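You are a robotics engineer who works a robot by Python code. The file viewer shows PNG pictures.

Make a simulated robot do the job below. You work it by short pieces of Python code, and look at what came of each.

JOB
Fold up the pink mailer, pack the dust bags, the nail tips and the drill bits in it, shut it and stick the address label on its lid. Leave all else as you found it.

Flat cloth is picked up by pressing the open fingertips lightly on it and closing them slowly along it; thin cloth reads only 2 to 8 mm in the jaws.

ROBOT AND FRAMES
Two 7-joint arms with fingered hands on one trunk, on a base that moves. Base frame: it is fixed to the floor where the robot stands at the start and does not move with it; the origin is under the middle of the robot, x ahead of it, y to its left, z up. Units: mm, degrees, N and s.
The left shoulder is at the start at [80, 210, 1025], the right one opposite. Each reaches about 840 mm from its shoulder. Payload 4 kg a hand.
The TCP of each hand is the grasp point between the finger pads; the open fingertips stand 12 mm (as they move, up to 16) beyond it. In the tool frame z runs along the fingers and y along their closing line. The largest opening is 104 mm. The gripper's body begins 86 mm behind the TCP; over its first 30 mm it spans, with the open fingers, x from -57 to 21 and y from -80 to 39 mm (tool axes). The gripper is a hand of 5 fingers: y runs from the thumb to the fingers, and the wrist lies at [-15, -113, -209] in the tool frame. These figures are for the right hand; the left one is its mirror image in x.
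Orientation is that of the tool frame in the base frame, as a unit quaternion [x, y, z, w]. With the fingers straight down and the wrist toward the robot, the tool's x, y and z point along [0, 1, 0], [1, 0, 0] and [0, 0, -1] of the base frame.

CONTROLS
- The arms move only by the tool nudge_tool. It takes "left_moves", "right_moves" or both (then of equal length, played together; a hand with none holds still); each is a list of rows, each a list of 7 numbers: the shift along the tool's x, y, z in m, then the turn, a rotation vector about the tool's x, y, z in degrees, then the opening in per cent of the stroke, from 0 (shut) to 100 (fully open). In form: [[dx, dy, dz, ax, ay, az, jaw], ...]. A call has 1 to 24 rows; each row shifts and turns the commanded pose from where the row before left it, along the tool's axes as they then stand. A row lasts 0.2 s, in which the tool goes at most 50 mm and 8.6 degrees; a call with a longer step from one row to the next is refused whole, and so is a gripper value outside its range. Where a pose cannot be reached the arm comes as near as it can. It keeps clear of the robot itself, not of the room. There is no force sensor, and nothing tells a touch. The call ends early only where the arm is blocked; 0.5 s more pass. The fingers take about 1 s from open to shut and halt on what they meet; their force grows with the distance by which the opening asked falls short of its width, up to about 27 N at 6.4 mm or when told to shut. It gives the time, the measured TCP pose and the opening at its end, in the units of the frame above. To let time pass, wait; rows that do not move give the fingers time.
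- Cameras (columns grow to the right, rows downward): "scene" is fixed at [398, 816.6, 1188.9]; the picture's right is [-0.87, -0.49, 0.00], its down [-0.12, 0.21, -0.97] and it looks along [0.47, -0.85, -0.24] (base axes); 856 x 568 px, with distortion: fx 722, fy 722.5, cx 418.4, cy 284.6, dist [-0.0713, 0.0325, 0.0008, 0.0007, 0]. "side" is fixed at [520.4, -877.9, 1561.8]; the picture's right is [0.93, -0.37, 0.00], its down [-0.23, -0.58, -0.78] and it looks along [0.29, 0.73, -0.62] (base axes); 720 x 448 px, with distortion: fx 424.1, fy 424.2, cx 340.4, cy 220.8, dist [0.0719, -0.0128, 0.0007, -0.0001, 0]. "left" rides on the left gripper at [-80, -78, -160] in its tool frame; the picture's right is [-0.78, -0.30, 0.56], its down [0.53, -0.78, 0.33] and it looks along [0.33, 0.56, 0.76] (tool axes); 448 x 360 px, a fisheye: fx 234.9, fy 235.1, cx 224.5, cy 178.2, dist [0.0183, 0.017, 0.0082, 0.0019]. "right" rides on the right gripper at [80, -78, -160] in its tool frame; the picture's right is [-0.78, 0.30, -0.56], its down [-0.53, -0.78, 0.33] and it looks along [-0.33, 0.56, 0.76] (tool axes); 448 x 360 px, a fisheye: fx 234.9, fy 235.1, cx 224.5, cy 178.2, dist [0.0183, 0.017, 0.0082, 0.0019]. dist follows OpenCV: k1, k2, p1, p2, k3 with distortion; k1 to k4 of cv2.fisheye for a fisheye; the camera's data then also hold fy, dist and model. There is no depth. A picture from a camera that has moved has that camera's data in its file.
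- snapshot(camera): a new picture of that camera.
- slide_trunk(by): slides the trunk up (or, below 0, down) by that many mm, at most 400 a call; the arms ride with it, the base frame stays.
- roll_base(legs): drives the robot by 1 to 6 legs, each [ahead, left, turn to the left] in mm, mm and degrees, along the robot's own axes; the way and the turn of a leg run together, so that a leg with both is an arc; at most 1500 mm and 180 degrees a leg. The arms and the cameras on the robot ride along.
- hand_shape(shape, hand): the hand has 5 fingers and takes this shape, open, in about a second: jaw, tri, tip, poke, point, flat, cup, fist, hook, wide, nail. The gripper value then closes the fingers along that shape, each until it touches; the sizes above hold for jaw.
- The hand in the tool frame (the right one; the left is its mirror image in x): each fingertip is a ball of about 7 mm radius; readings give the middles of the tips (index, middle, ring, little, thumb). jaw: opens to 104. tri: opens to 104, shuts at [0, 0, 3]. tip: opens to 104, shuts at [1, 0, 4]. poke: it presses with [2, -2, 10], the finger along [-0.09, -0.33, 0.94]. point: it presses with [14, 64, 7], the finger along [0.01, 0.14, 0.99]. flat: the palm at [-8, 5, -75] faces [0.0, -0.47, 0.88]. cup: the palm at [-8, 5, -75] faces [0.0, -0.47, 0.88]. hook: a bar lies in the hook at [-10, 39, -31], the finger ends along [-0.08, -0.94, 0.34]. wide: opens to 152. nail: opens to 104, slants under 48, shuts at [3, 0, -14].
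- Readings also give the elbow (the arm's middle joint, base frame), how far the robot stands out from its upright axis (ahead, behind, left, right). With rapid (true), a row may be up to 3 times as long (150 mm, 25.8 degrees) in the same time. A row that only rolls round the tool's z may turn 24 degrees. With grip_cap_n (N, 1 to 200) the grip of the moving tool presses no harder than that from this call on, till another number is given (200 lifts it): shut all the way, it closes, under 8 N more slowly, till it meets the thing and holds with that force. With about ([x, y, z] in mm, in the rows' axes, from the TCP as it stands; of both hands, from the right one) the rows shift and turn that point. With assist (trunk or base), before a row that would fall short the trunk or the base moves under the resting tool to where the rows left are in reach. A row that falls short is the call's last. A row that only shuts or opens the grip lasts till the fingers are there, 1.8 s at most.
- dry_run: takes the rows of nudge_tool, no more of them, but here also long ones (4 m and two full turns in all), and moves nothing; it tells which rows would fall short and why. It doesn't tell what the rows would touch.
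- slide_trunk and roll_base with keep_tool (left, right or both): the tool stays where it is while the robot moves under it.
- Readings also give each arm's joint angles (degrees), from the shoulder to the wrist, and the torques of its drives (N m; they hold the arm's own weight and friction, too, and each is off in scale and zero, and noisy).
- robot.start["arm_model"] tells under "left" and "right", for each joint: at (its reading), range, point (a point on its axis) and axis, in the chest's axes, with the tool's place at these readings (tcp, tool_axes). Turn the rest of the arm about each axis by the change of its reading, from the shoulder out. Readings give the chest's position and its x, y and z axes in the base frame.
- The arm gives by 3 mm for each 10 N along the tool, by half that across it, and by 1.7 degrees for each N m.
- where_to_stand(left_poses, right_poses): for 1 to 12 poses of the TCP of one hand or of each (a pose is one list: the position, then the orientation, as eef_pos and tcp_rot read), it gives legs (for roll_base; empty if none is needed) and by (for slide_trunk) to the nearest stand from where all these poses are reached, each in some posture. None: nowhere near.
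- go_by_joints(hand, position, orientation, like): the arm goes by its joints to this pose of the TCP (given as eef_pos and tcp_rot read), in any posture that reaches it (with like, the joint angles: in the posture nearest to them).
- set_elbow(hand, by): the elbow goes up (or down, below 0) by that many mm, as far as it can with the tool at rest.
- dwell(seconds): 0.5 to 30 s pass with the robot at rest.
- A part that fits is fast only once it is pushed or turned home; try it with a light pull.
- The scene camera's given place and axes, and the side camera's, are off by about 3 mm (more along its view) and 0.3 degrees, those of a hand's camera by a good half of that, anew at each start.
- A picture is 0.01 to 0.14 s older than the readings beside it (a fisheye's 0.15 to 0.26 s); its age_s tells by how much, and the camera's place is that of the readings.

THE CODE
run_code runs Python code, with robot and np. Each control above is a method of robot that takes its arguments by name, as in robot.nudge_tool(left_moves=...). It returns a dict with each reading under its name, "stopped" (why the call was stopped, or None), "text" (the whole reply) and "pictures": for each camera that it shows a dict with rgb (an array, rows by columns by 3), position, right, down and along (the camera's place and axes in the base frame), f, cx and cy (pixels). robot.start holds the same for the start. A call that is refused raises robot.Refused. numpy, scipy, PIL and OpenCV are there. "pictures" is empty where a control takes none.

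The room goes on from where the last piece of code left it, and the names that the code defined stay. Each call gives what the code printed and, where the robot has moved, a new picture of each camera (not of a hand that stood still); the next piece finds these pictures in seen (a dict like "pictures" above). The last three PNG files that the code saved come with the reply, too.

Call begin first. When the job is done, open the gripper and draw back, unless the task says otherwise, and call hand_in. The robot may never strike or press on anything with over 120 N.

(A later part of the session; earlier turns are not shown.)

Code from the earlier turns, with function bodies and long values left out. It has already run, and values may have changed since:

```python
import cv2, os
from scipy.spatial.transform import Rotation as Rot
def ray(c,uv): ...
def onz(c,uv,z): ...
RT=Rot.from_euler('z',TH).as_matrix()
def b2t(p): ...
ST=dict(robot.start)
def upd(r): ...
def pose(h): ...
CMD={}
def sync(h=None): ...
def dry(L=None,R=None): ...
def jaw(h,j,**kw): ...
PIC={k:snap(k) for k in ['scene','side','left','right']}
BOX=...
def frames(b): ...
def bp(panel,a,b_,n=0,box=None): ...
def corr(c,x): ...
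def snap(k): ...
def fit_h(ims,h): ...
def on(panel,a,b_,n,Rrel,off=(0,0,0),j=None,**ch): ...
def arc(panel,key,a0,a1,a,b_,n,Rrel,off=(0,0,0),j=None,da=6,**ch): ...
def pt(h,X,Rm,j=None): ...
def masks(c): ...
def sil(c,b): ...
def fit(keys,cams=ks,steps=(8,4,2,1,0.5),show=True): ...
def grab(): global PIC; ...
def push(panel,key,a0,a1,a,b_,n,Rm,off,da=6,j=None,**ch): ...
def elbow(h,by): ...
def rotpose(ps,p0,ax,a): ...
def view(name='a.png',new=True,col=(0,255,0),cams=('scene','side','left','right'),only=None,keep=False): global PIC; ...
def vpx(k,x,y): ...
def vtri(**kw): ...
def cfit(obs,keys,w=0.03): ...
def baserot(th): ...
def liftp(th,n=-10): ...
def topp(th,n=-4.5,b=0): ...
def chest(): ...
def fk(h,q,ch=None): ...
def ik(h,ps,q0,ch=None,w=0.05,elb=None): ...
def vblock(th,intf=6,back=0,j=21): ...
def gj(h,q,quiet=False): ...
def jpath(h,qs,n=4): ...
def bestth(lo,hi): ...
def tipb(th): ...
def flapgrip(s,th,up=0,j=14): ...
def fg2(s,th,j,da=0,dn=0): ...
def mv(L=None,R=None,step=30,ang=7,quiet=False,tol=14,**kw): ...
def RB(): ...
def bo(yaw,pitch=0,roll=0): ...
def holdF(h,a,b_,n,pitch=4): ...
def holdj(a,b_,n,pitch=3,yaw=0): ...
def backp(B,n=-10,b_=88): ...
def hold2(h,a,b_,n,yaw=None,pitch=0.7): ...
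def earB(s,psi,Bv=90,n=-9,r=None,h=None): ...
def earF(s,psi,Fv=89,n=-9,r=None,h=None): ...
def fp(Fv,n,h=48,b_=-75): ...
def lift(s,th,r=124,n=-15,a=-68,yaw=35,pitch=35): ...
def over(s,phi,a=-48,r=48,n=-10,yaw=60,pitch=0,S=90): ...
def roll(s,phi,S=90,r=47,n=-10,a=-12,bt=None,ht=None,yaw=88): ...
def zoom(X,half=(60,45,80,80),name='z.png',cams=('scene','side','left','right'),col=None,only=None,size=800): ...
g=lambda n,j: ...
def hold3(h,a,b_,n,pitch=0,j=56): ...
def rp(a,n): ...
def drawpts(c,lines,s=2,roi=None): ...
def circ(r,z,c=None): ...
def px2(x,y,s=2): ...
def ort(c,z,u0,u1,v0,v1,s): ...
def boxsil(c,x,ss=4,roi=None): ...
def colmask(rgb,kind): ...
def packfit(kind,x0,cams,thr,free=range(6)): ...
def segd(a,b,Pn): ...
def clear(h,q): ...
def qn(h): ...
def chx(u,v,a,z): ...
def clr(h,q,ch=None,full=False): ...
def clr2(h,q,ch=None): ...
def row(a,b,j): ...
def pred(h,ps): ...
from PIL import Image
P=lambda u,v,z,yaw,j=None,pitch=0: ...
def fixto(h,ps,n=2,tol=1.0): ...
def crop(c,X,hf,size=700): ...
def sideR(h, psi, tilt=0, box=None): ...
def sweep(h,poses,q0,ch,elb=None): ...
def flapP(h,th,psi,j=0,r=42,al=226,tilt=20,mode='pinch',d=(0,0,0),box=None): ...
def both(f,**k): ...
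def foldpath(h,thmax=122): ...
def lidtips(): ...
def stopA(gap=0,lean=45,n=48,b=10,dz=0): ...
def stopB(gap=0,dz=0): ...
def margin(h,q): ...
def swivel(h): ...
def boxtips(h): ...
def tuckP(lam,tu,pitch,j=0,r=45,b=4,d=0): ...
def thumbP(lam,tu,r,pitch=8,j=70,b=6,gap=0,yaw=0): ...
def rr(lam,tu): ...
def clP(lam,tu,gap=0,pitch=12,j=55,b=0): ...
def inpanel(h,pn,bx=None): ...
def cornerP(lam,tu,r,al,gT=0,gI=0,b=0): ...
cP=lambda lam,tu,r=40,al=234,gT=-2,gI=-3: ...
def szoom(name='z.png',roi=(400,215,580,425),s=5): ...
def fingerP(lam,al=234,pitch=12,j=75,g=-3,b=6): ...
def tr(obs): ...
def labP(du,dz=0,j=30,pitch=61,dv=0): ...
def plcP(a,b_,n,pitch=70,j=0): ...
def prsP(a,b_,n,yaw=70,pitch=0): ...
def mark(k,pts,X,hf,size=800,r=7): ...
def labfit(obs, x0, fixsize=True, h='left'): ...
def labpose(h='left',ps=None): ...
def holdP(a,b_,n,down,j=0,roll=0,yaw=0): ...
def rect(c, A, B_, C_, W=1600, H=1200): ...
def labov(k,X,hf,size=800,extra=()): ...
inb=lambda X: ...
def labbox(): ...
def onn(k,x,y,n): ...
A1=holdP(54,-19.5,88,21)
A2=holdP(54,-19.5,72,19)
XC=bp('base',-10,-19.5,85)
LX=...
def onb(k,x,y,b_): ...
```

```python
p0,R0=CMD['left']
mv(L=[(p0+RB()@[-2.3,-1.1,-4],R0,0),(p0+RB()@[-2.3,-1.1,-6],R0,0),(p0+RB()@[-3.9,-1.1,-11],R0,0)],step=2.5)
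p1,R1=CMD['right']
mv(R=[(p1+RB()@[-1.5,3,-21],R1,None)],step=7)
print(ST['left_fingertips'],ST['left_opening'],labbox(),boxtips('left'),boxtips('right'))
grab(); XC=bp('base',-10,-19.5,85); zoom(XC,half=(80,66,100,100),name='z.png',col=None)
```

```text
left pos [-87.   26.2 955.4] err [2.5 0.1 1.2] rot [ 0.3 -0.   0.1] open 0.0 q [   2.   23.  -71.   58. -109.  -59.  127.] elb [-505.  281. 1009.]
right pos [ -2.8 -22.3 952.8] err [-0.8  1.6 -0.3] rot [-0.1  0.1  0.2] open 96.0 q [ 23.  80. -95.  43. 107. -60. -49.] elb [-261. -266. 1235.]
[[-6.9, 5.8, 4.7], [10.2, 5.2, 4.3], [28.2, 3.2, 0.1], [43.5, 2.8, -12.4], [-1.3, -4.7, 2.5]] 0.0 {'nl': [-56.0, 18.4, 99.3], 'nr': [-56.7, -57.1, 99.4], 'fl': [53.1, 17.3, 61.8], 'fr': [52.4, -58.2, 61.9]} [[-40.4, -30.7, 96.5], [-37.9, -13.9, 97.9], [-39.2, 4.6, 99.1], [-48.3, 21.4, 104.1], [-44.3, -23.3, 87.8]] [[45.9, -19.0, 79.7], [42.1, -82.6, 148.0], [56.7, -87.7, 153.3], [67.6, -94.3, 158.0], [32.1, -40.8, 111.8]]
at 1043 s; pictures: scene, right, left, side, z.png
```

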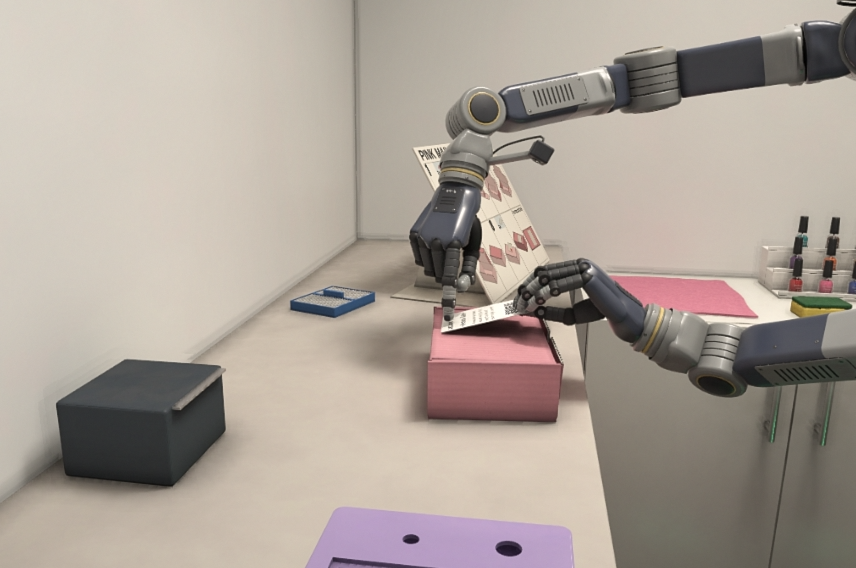

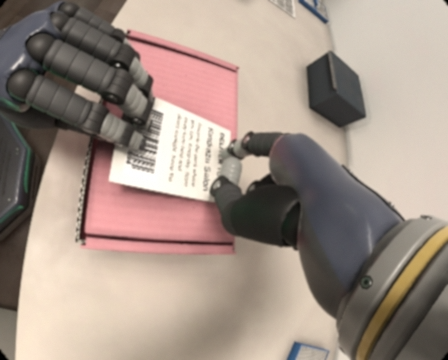

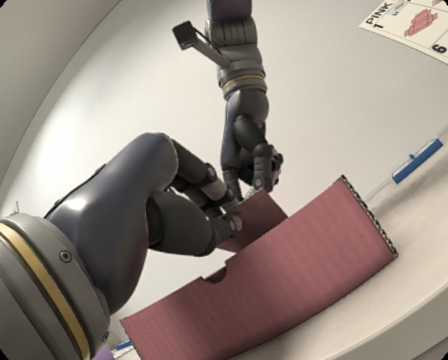

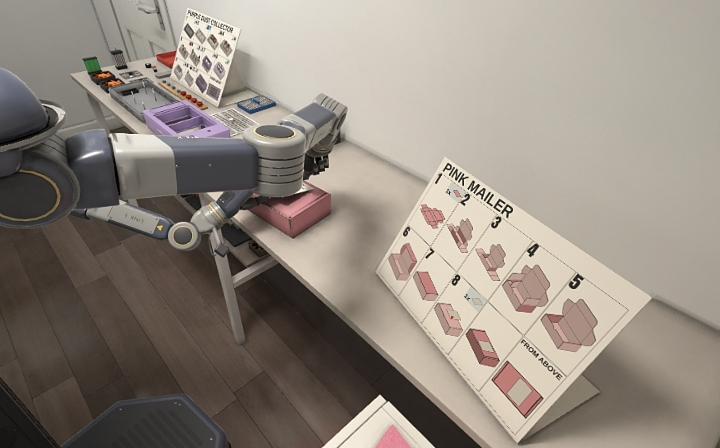

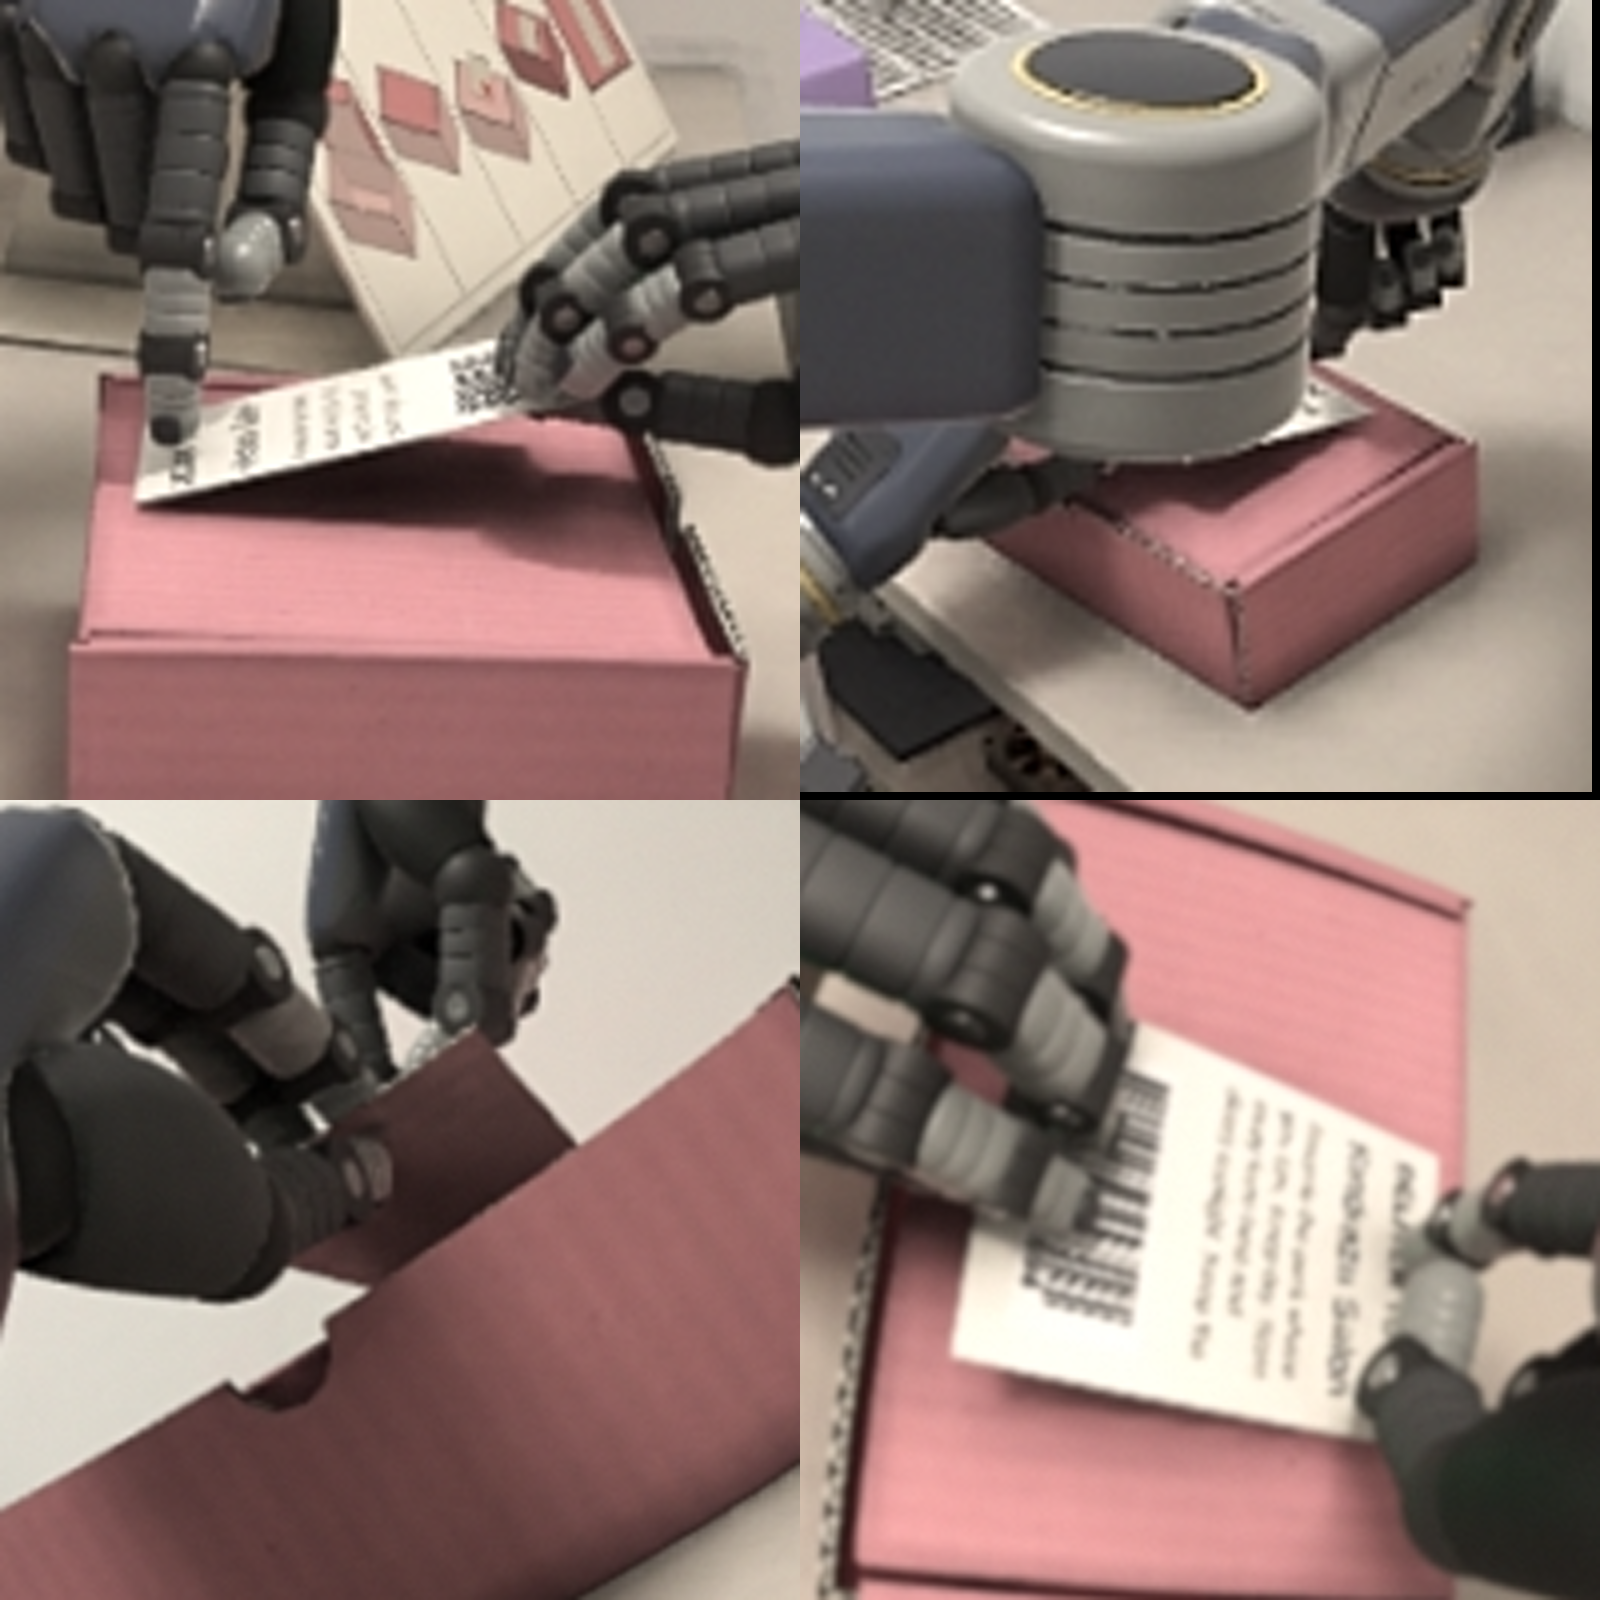

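```python
LXp=LX.copy()
LX=labfit([('scene','fl',135,502),('left','nr',478,1028),('right','nr',950,1355),('right','fl',1437,1160),('side','fr',1378,411)],LX)
RLAB=Rot.from_rotvec(LX[3:6]).as_matrix(); print(labbox())
X,e=tr([('scene',135,502),('right',1437,1160)]); print(inb(X),e)
X,e=tr([('left',478,1028),('right',950,1355)]); print(inb(X),e)
print('finger',onb('scene',168,445,-19))
acc={k:np.mean([snap(k)['rgb'].astype(float) for i in range(3)],0).astype(np.uint8) for k in ['scene']}
im=cv2.resize(acc['scene'][290:350,425:565],None,fx=12,fy=12,interpolation=cv2.INTER_CUBIC); Image.fromarray(im).save('s.png')
```

```text
[ 0.3  0.3  1.6 -0.6  0.  -1.5  0.3  0.1 -0.2 -0.3 -0.1  0.1 -0.5]
{'nl': array([-101. ,   63.3,  959.1]), 'nr': array([-94.5, -12.6, 960.1]), 'fl': array([  9.9,  72.4, 930.6]), 'fr': array([ 16.4,  -3.5, 931.6])}
x [ -1.1   0.9 -11.5  -1.4  -1.1  -1.2 114.8  76.2] yaw 4.7 down 14.3 left side up -0.8
pinch in label [[15.6, -8.3, 3.2], [17.2, 8.7, 5.2], [15.1, 27.1, 6.2], [4.5, 43.6, 8.8], [13.7, -0.9, -6.2]]
{'nl': [-55.0, 16.0, 96.7], 'nr': [-57.1, -60.1, 97.7], 'fl': [56.2, 12.7, 68.3], 'fr': [54.1, -63.4, 69.3]}
[56.4 12.7 68.5] [0.1, 0.6]
[-57.  -60.2  97.9] [1.3, 0.9]
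finger [ 48.7 -19.   73.6]
at 1043 s; pictures: s.png
```

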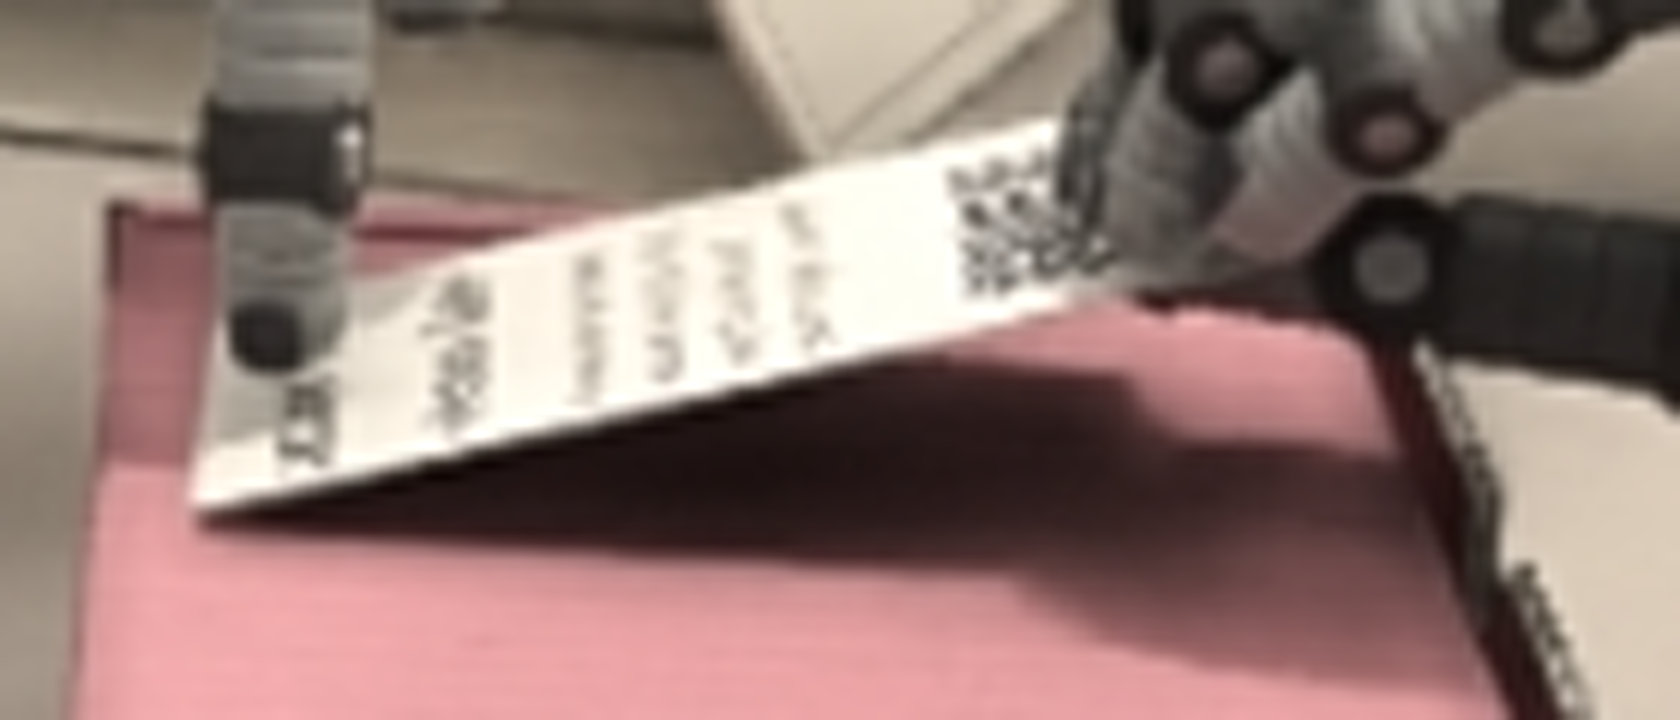

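```python
p1,R1=CMD['right']
mv(R=[(p1+RB()@[0,-4,0],R1,None),(p1+RB()@[0,-4,-5.5],R1,None)],step=1.5)
print(boxtips('right'),ST['right_fingertips'][0])
grab(); XC=bp('base',-10,-19.5,85); zoom(XC,half=(80,66,100,100),name='z1.png',col=None)
jaw('left',10)
print(ST['left_fingertips'],ST['left_opening'],boxtips('left'),boxtips('right'))
grab(); zoom(XC,half=(80,66,100,100),name='z.png',col=None)
```

```text
right pos [ -2.8 -27.  948.9] err [-1.3  0.9  1.3] rot [0.  0.  0.2] open 96.0 q [ 23.  79. -95.  43. 107. -60. -50.] elb [-262. -267. 1234.]
[[46.1, -22.2, 74.7], [41.5, -87.4, 144.1], [56.1, -92.5, 149.4], [67.0, -99.0, 154.1], [31.5, -45.5, 108.0]] [13.7, 63.5, 0.9]
[[-7.1, 11.6, 4.0], [11.2, 11.9, 4.2], [28.2, 12.9, 0.4], [42.1, 15.1, -12.3], [0.0, -12.7, 3.4]] 9.7 [[-39.6, -31.7, 102.2], [-36.0, -13.9, 104.4], [-36.2, 3.1, 108.3], [-45.0, 18.2, 115.5], [-45.4, -21.0, 80.1]] [[45.9, -22.4, 74.0], [41.4, -87.4, 143.6], [56.0, -92.5, 148.9], [66.9, -99.0, 153.6], [31.4, -45.6, 107.4]]
at 1046 s; pictures: scene, right, left, side, z1.png, z.png
```

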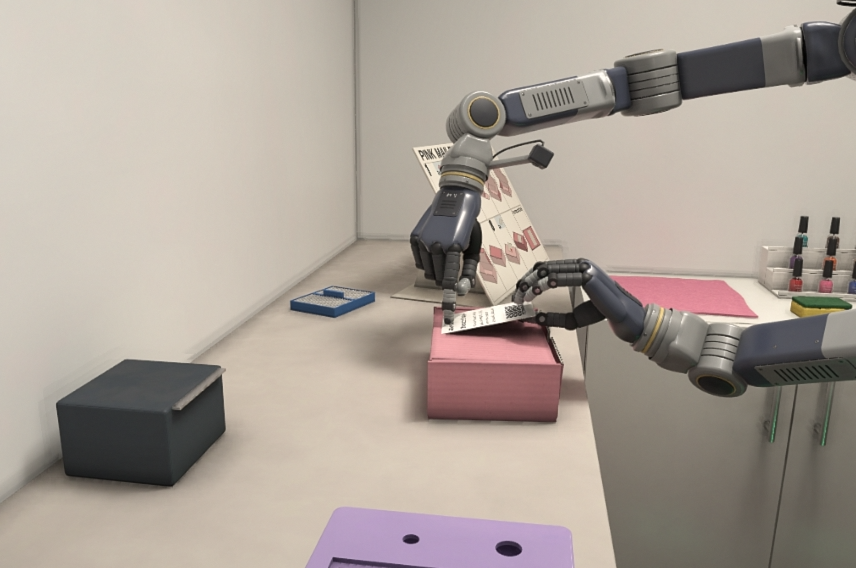

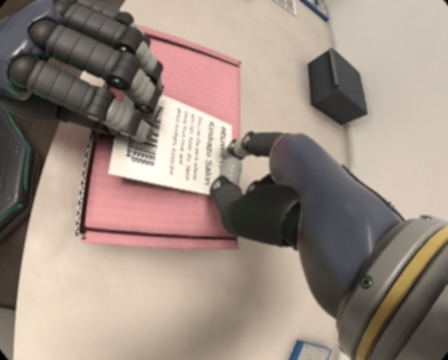

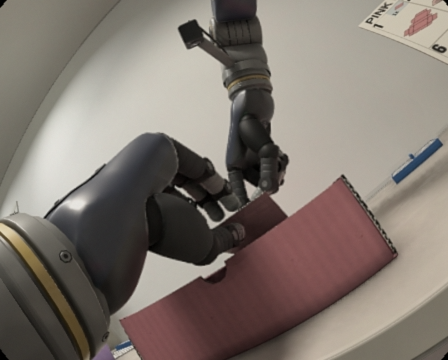

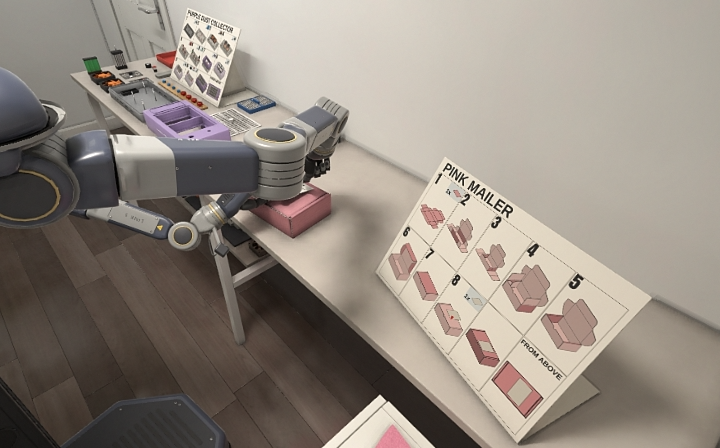

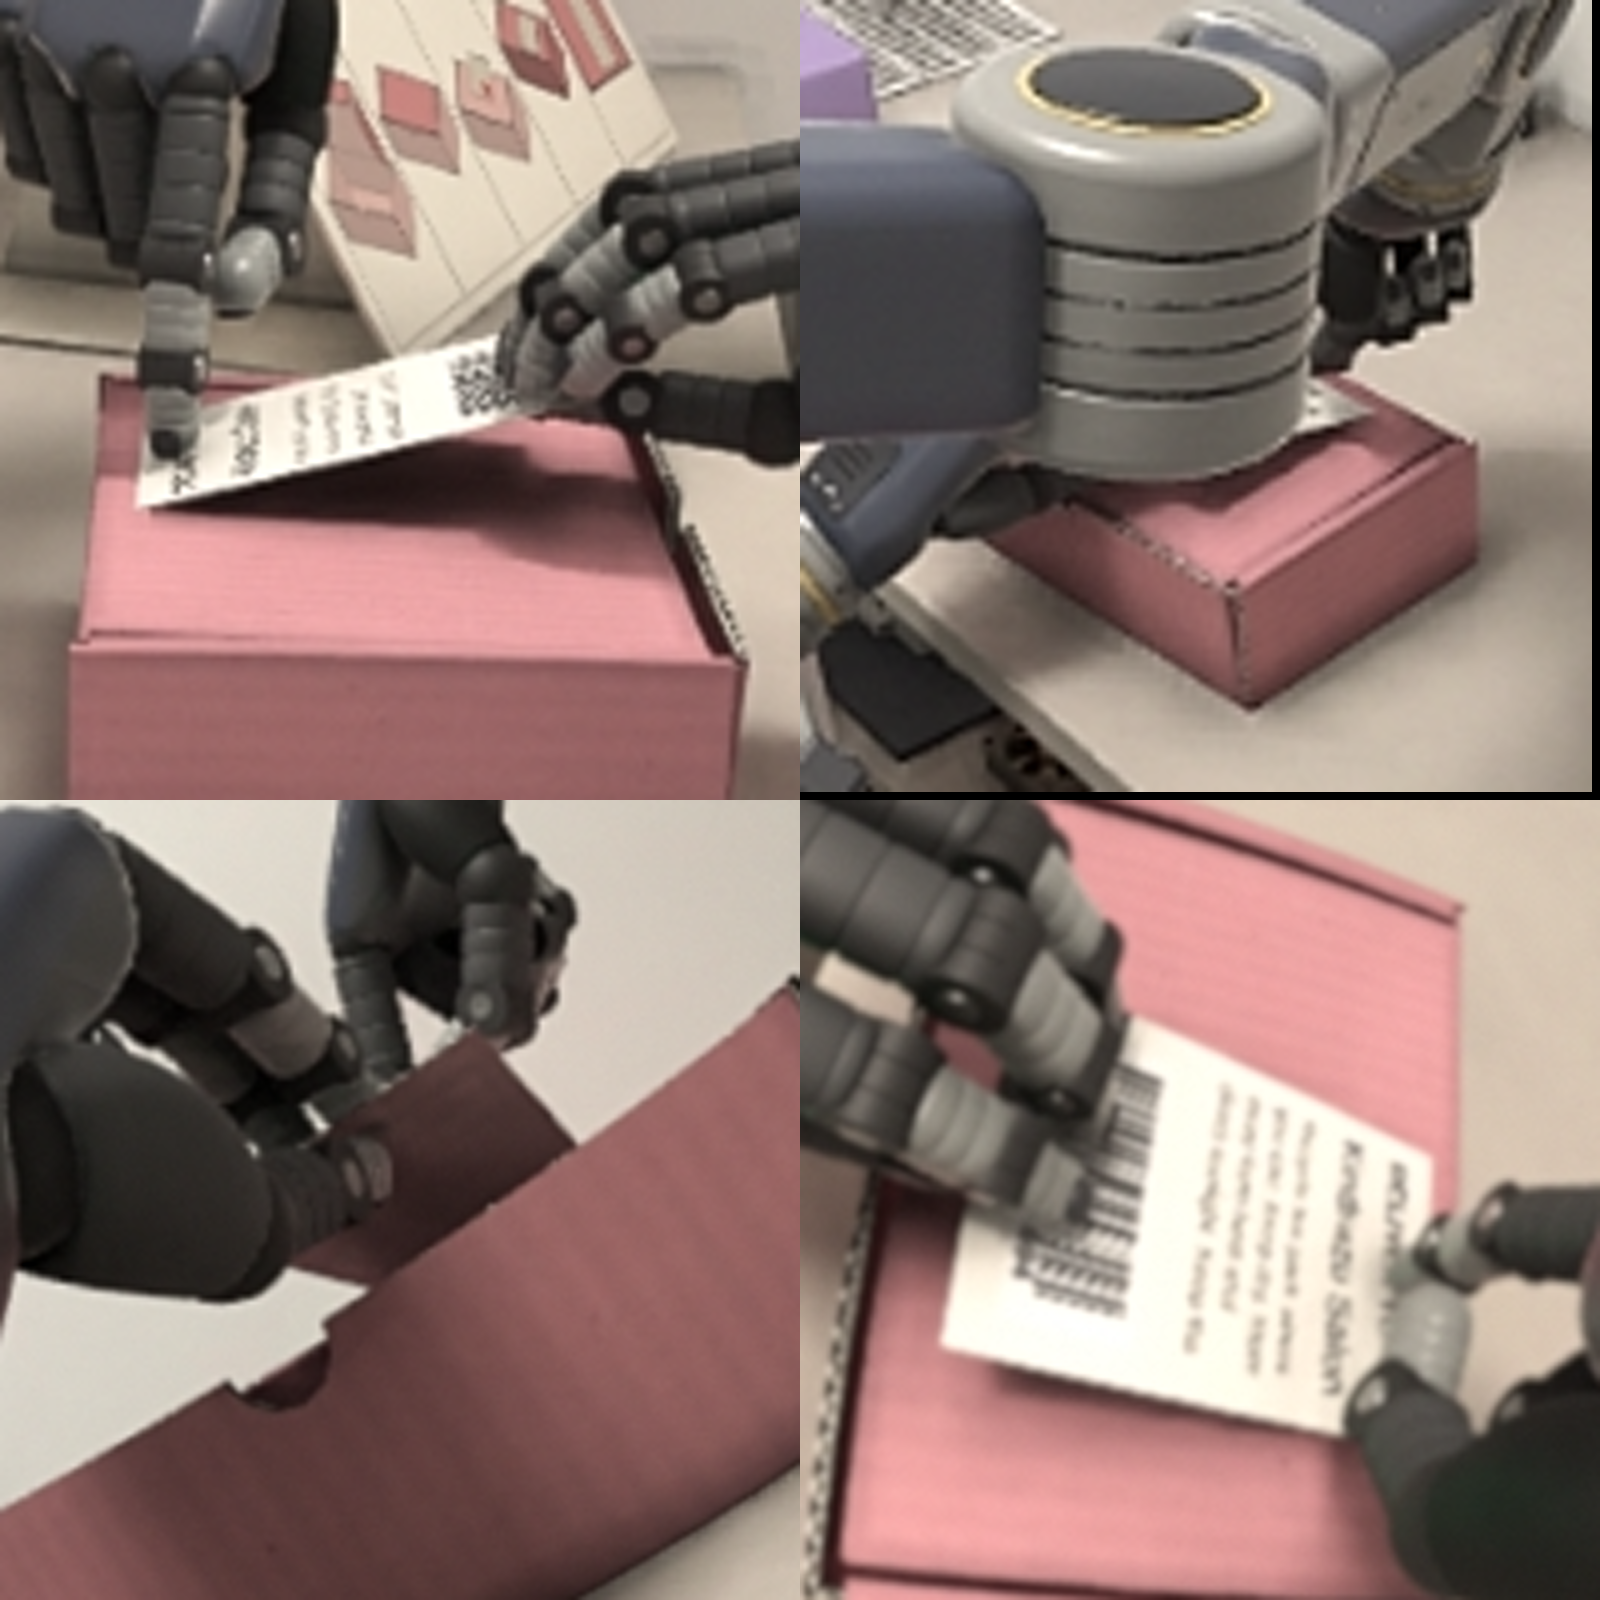

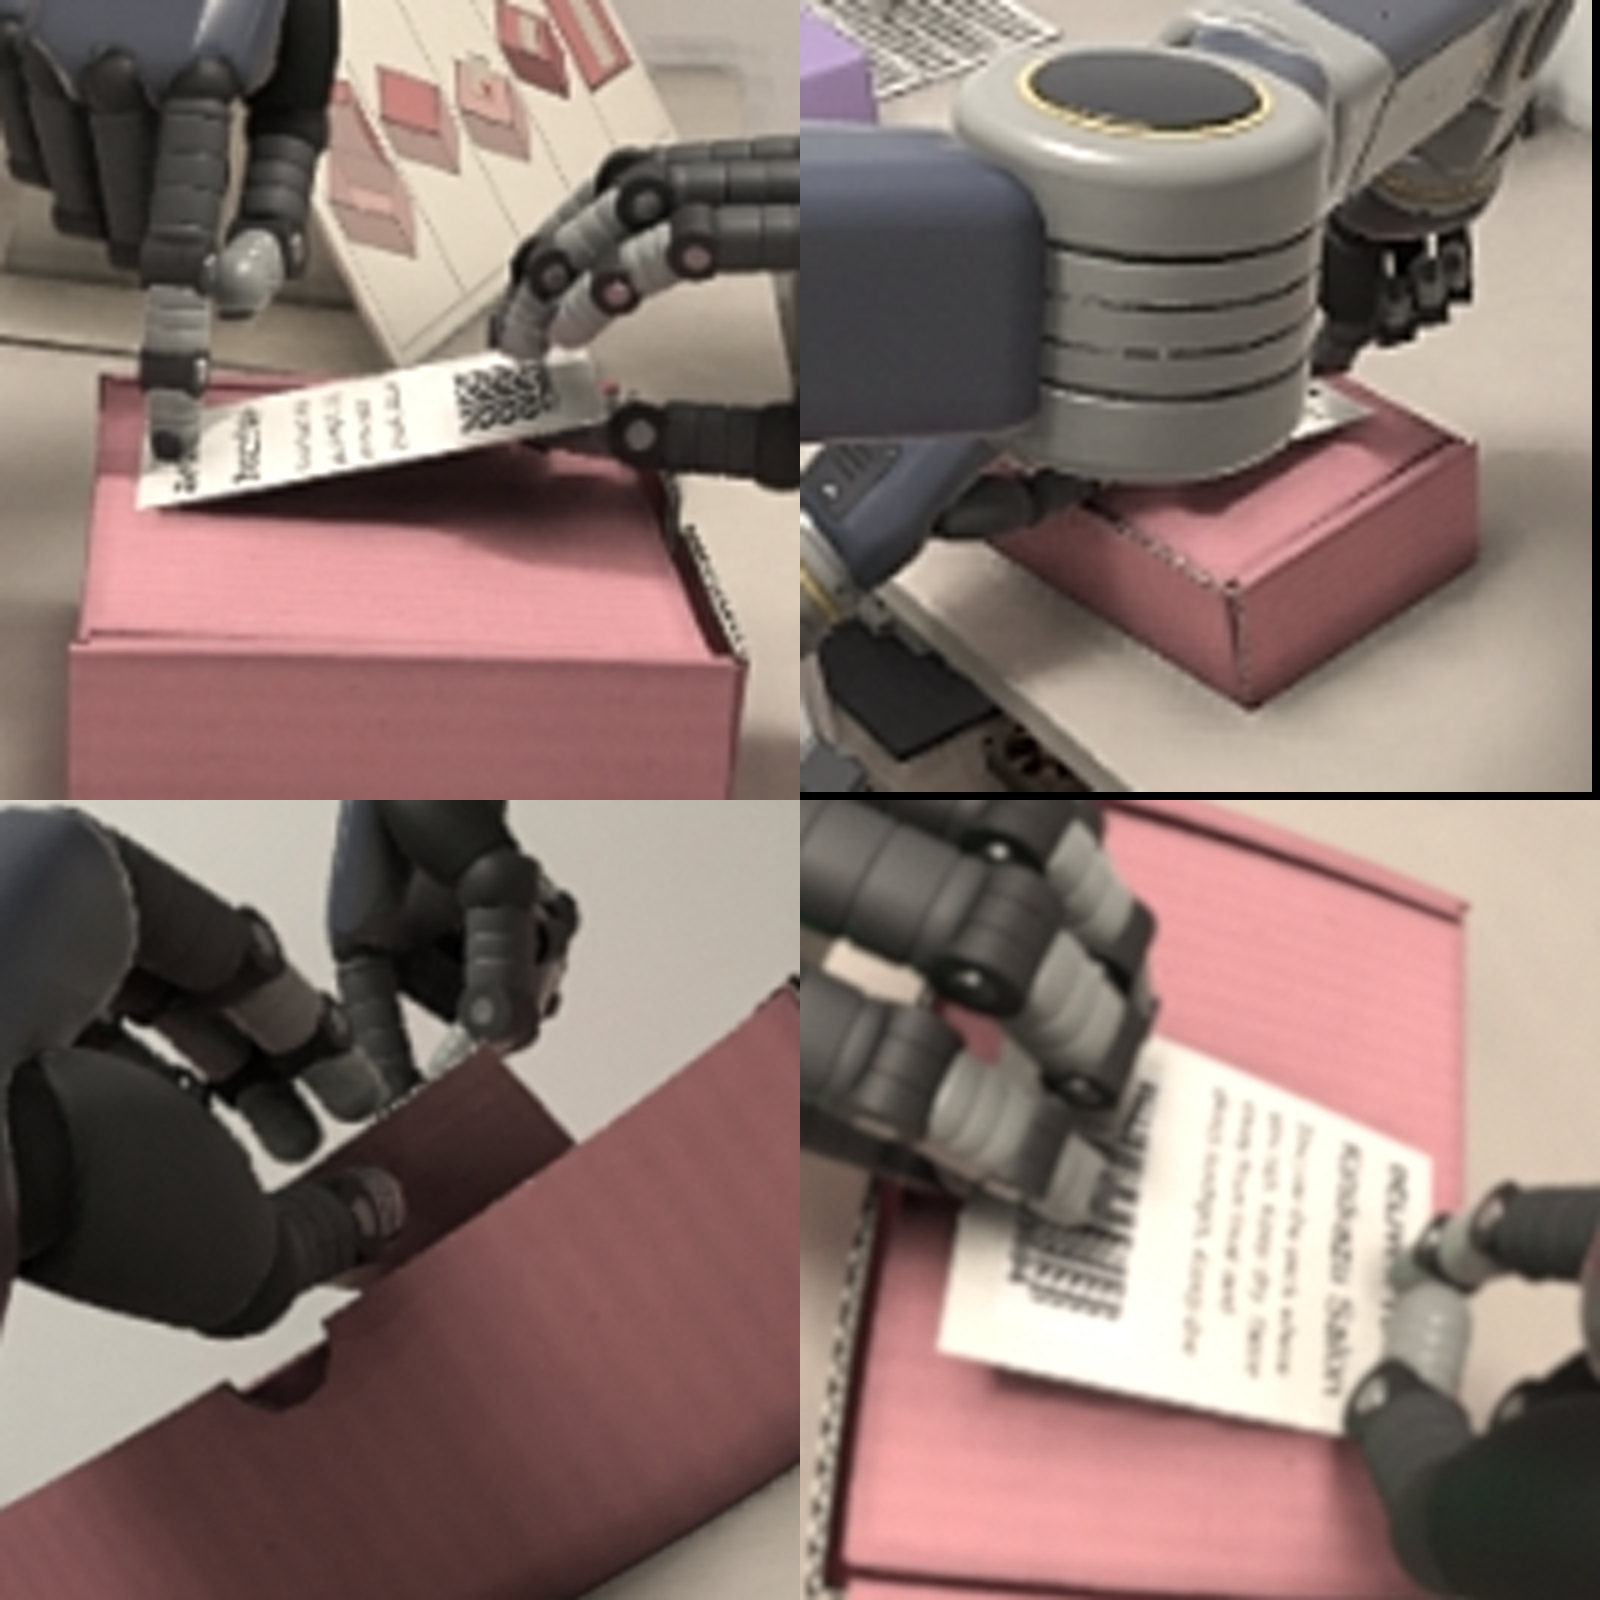

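```python
p1,R1=CMD['right']
mv(R=[(p1+[0,0,-0.8],R1,None)],step=1.5,quiet=True)
p0,R0=CMD['left']
mv(L=[(p0+RB()@[-10,0,0.7],R0,10),(p0+RB()@[-24,0,1.5],R0,10)],step=1.5)
mv(L=[(p0+RB()@[-45,0,6],R0,10)],step=5)
print(boxtips('left'),boxtips('right'))
grab(); zoom(XC,half=(80,66,100,100),name='z.png',col=None)
```

```text
left pos [-111.8   23.   955.7] err [ 1.5 -0.4  0. ] rot [0.4 0.1 0.3] open 10.3 q [   6.   19.  -73.   62. -111.  -59.  125.] elb [-525.  283. 1003.]
left pos [-133.1   20.1  960.4] err [ 1.1 -1.   0.2] rot [0.4 0.1 0.3] open 10.3 q [  10.   15.  -75.   66. -114.  -58.  123.] elb [-549.  281.  996.]
[[-86.1, -32.6, 107.1], [-82.5, -14.8, 109.3], [-82.8, 2.2, 113.2], [-91.7, 17.3, 120.5], [-92.1, -21.8, 85.0]] [[46.9, -23.0, 72.5], [42.3, -88.0, 142.1], [57.0, -93.1, 147.4], [67.8, -99.6, 152.1], [32.3, -46.2, 105.9]]
at 1052 s; pictures: scene, right, left, side, z.png
```

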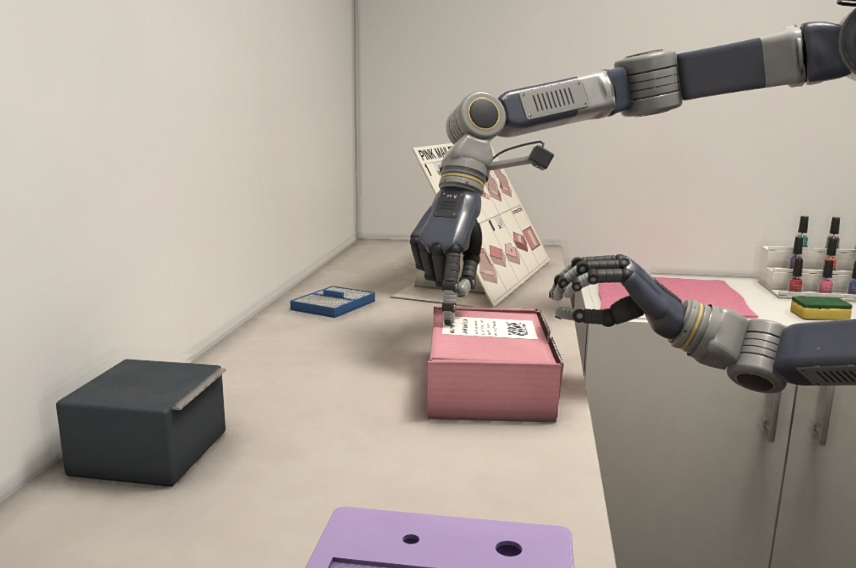

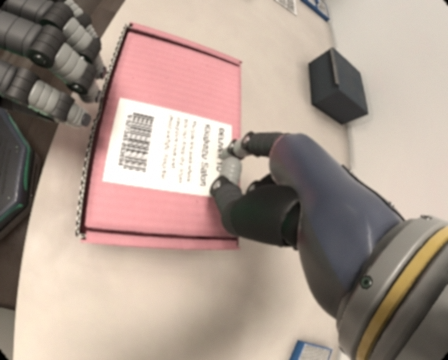

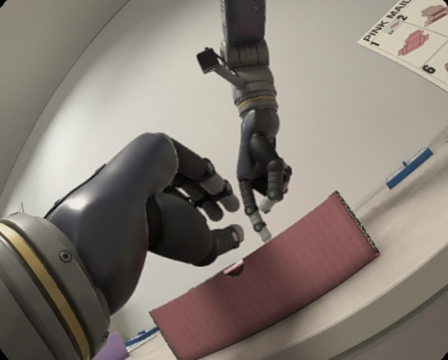

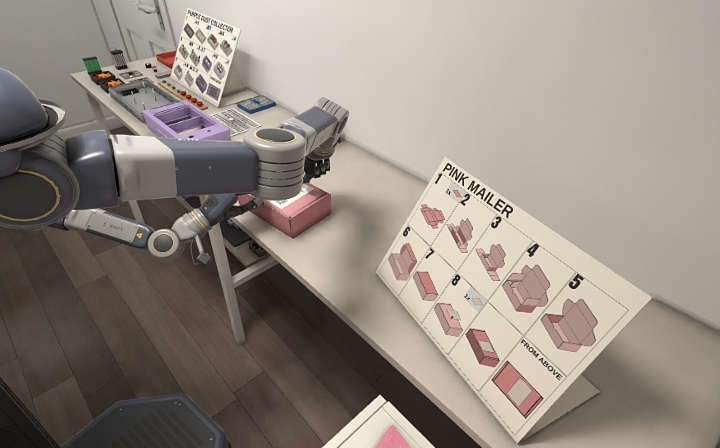

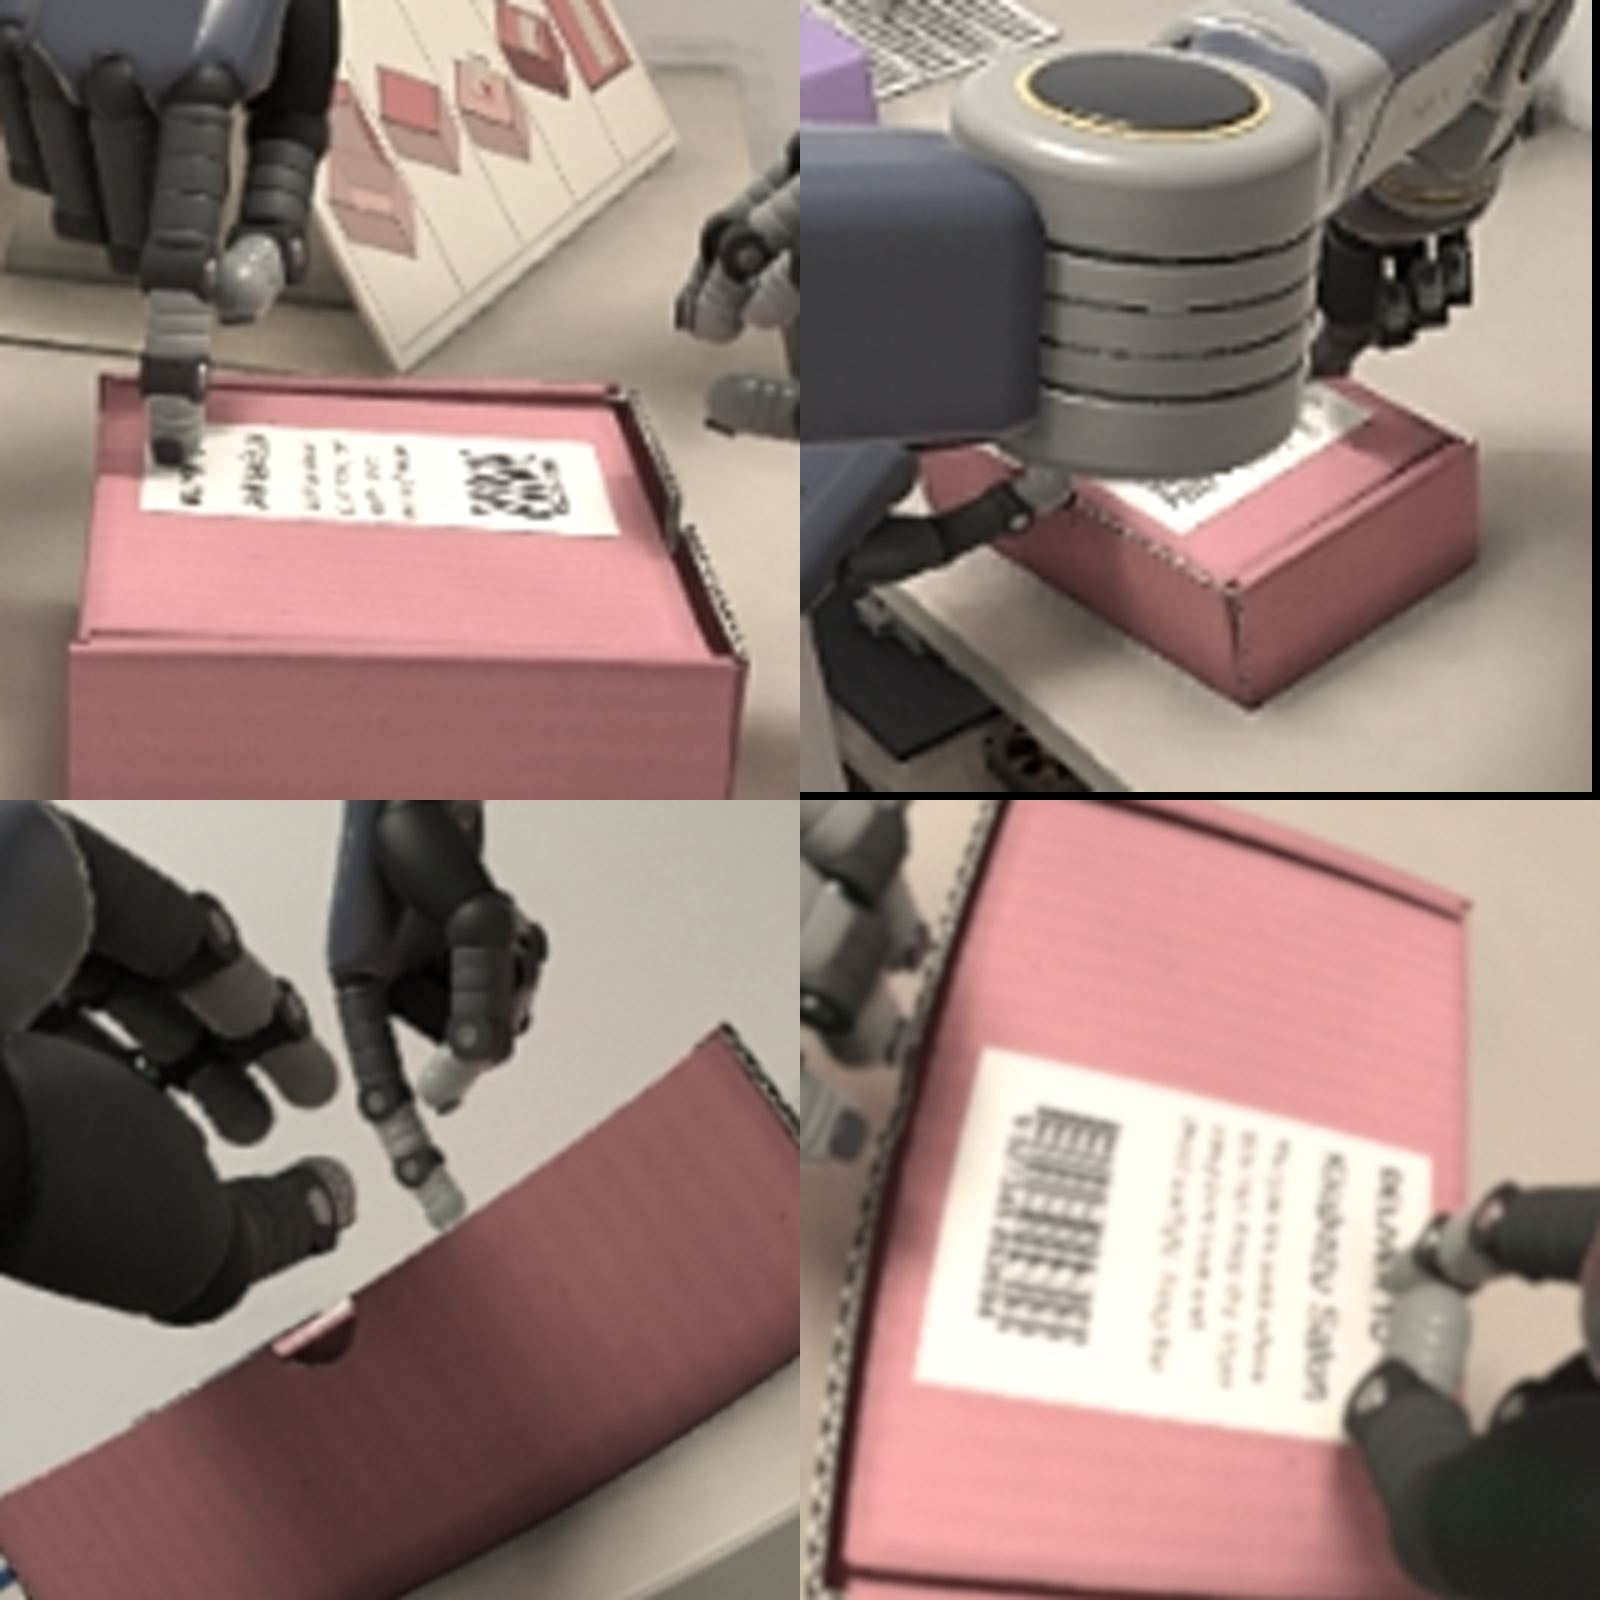

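```python
print('label',onn('right',984,1048,62.8),onn('right',914,1380,62.8),onn('right',1431,1158,66.6),'|',onn('scene',140,509,66.6),onn('scene',619,535,62.8),onn('scene',592,443,62.8))
p0,R0=CMD['left']
mv(L=[(p0+RB()@[-75,10,45],R0,10)],step=15)
p1,R1=CMD['right']
def tq(): return np.round(ST[[k for k in ST if k.startswith('right') and 'torque' in k][0]],1)
print(tq())
for d in(1.5,3,4.5):
    mv(R=[(p1+[0,0,-d],R1,None)],step=1.0,quiet=True); print(d,(pose('right')[0]-CMD['right'][0]).round(1),boxtips('right')[0],ST['right_fingertips'][0],tq())
upd(robot.dwell(seconds=1.5))
grab(); zoom(XC,half=(80,66,100,100),name='z.png',col=None)
```

```text
label [-60.1  17.2  62.8] [-61.7 -59.6  62.8] [54.9 15.4 66.6] | [55.2 11.8 66.6] [-60.2  14.2  62.8] [-62.1 -63.3  62.8]
left pos [-207.8   22.7 1004.7] err [ 2.1  0.  -0.5] rot [ 0.3 -0.  -0.1] open 10.3 q [  15.  -14.  -56.   86. -151.  -41.  131.] elb [-692.  219. 1002.]
[ 0.1 14.4  3.5  0.8  0.5  0.3  0.1]
1.5 [ 0.5  0.6 -0.9] [47.9, -22.8, 70.0] [13.7, 63.5, 0.9] [ 0.1 14.   3.6  0.2  0.5  0.1  0. ]
3 [-0.   0.5 -0.7] [47.3, -22.8, 69.1] [13.7, 63.5, 0.9] [-0.3 12.8  3.   0.1  0.4  0.1 -0. ]
4.5 [-1.   1.4  2.5] [46.0, -23.9, 72.1] [13.4, 61.1, 0.3] [-0.8 11.4  2.3  0.4  0.2 -0.  -0. ]
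at 1057 s; pictures: scene, right, left, side, z.png
```

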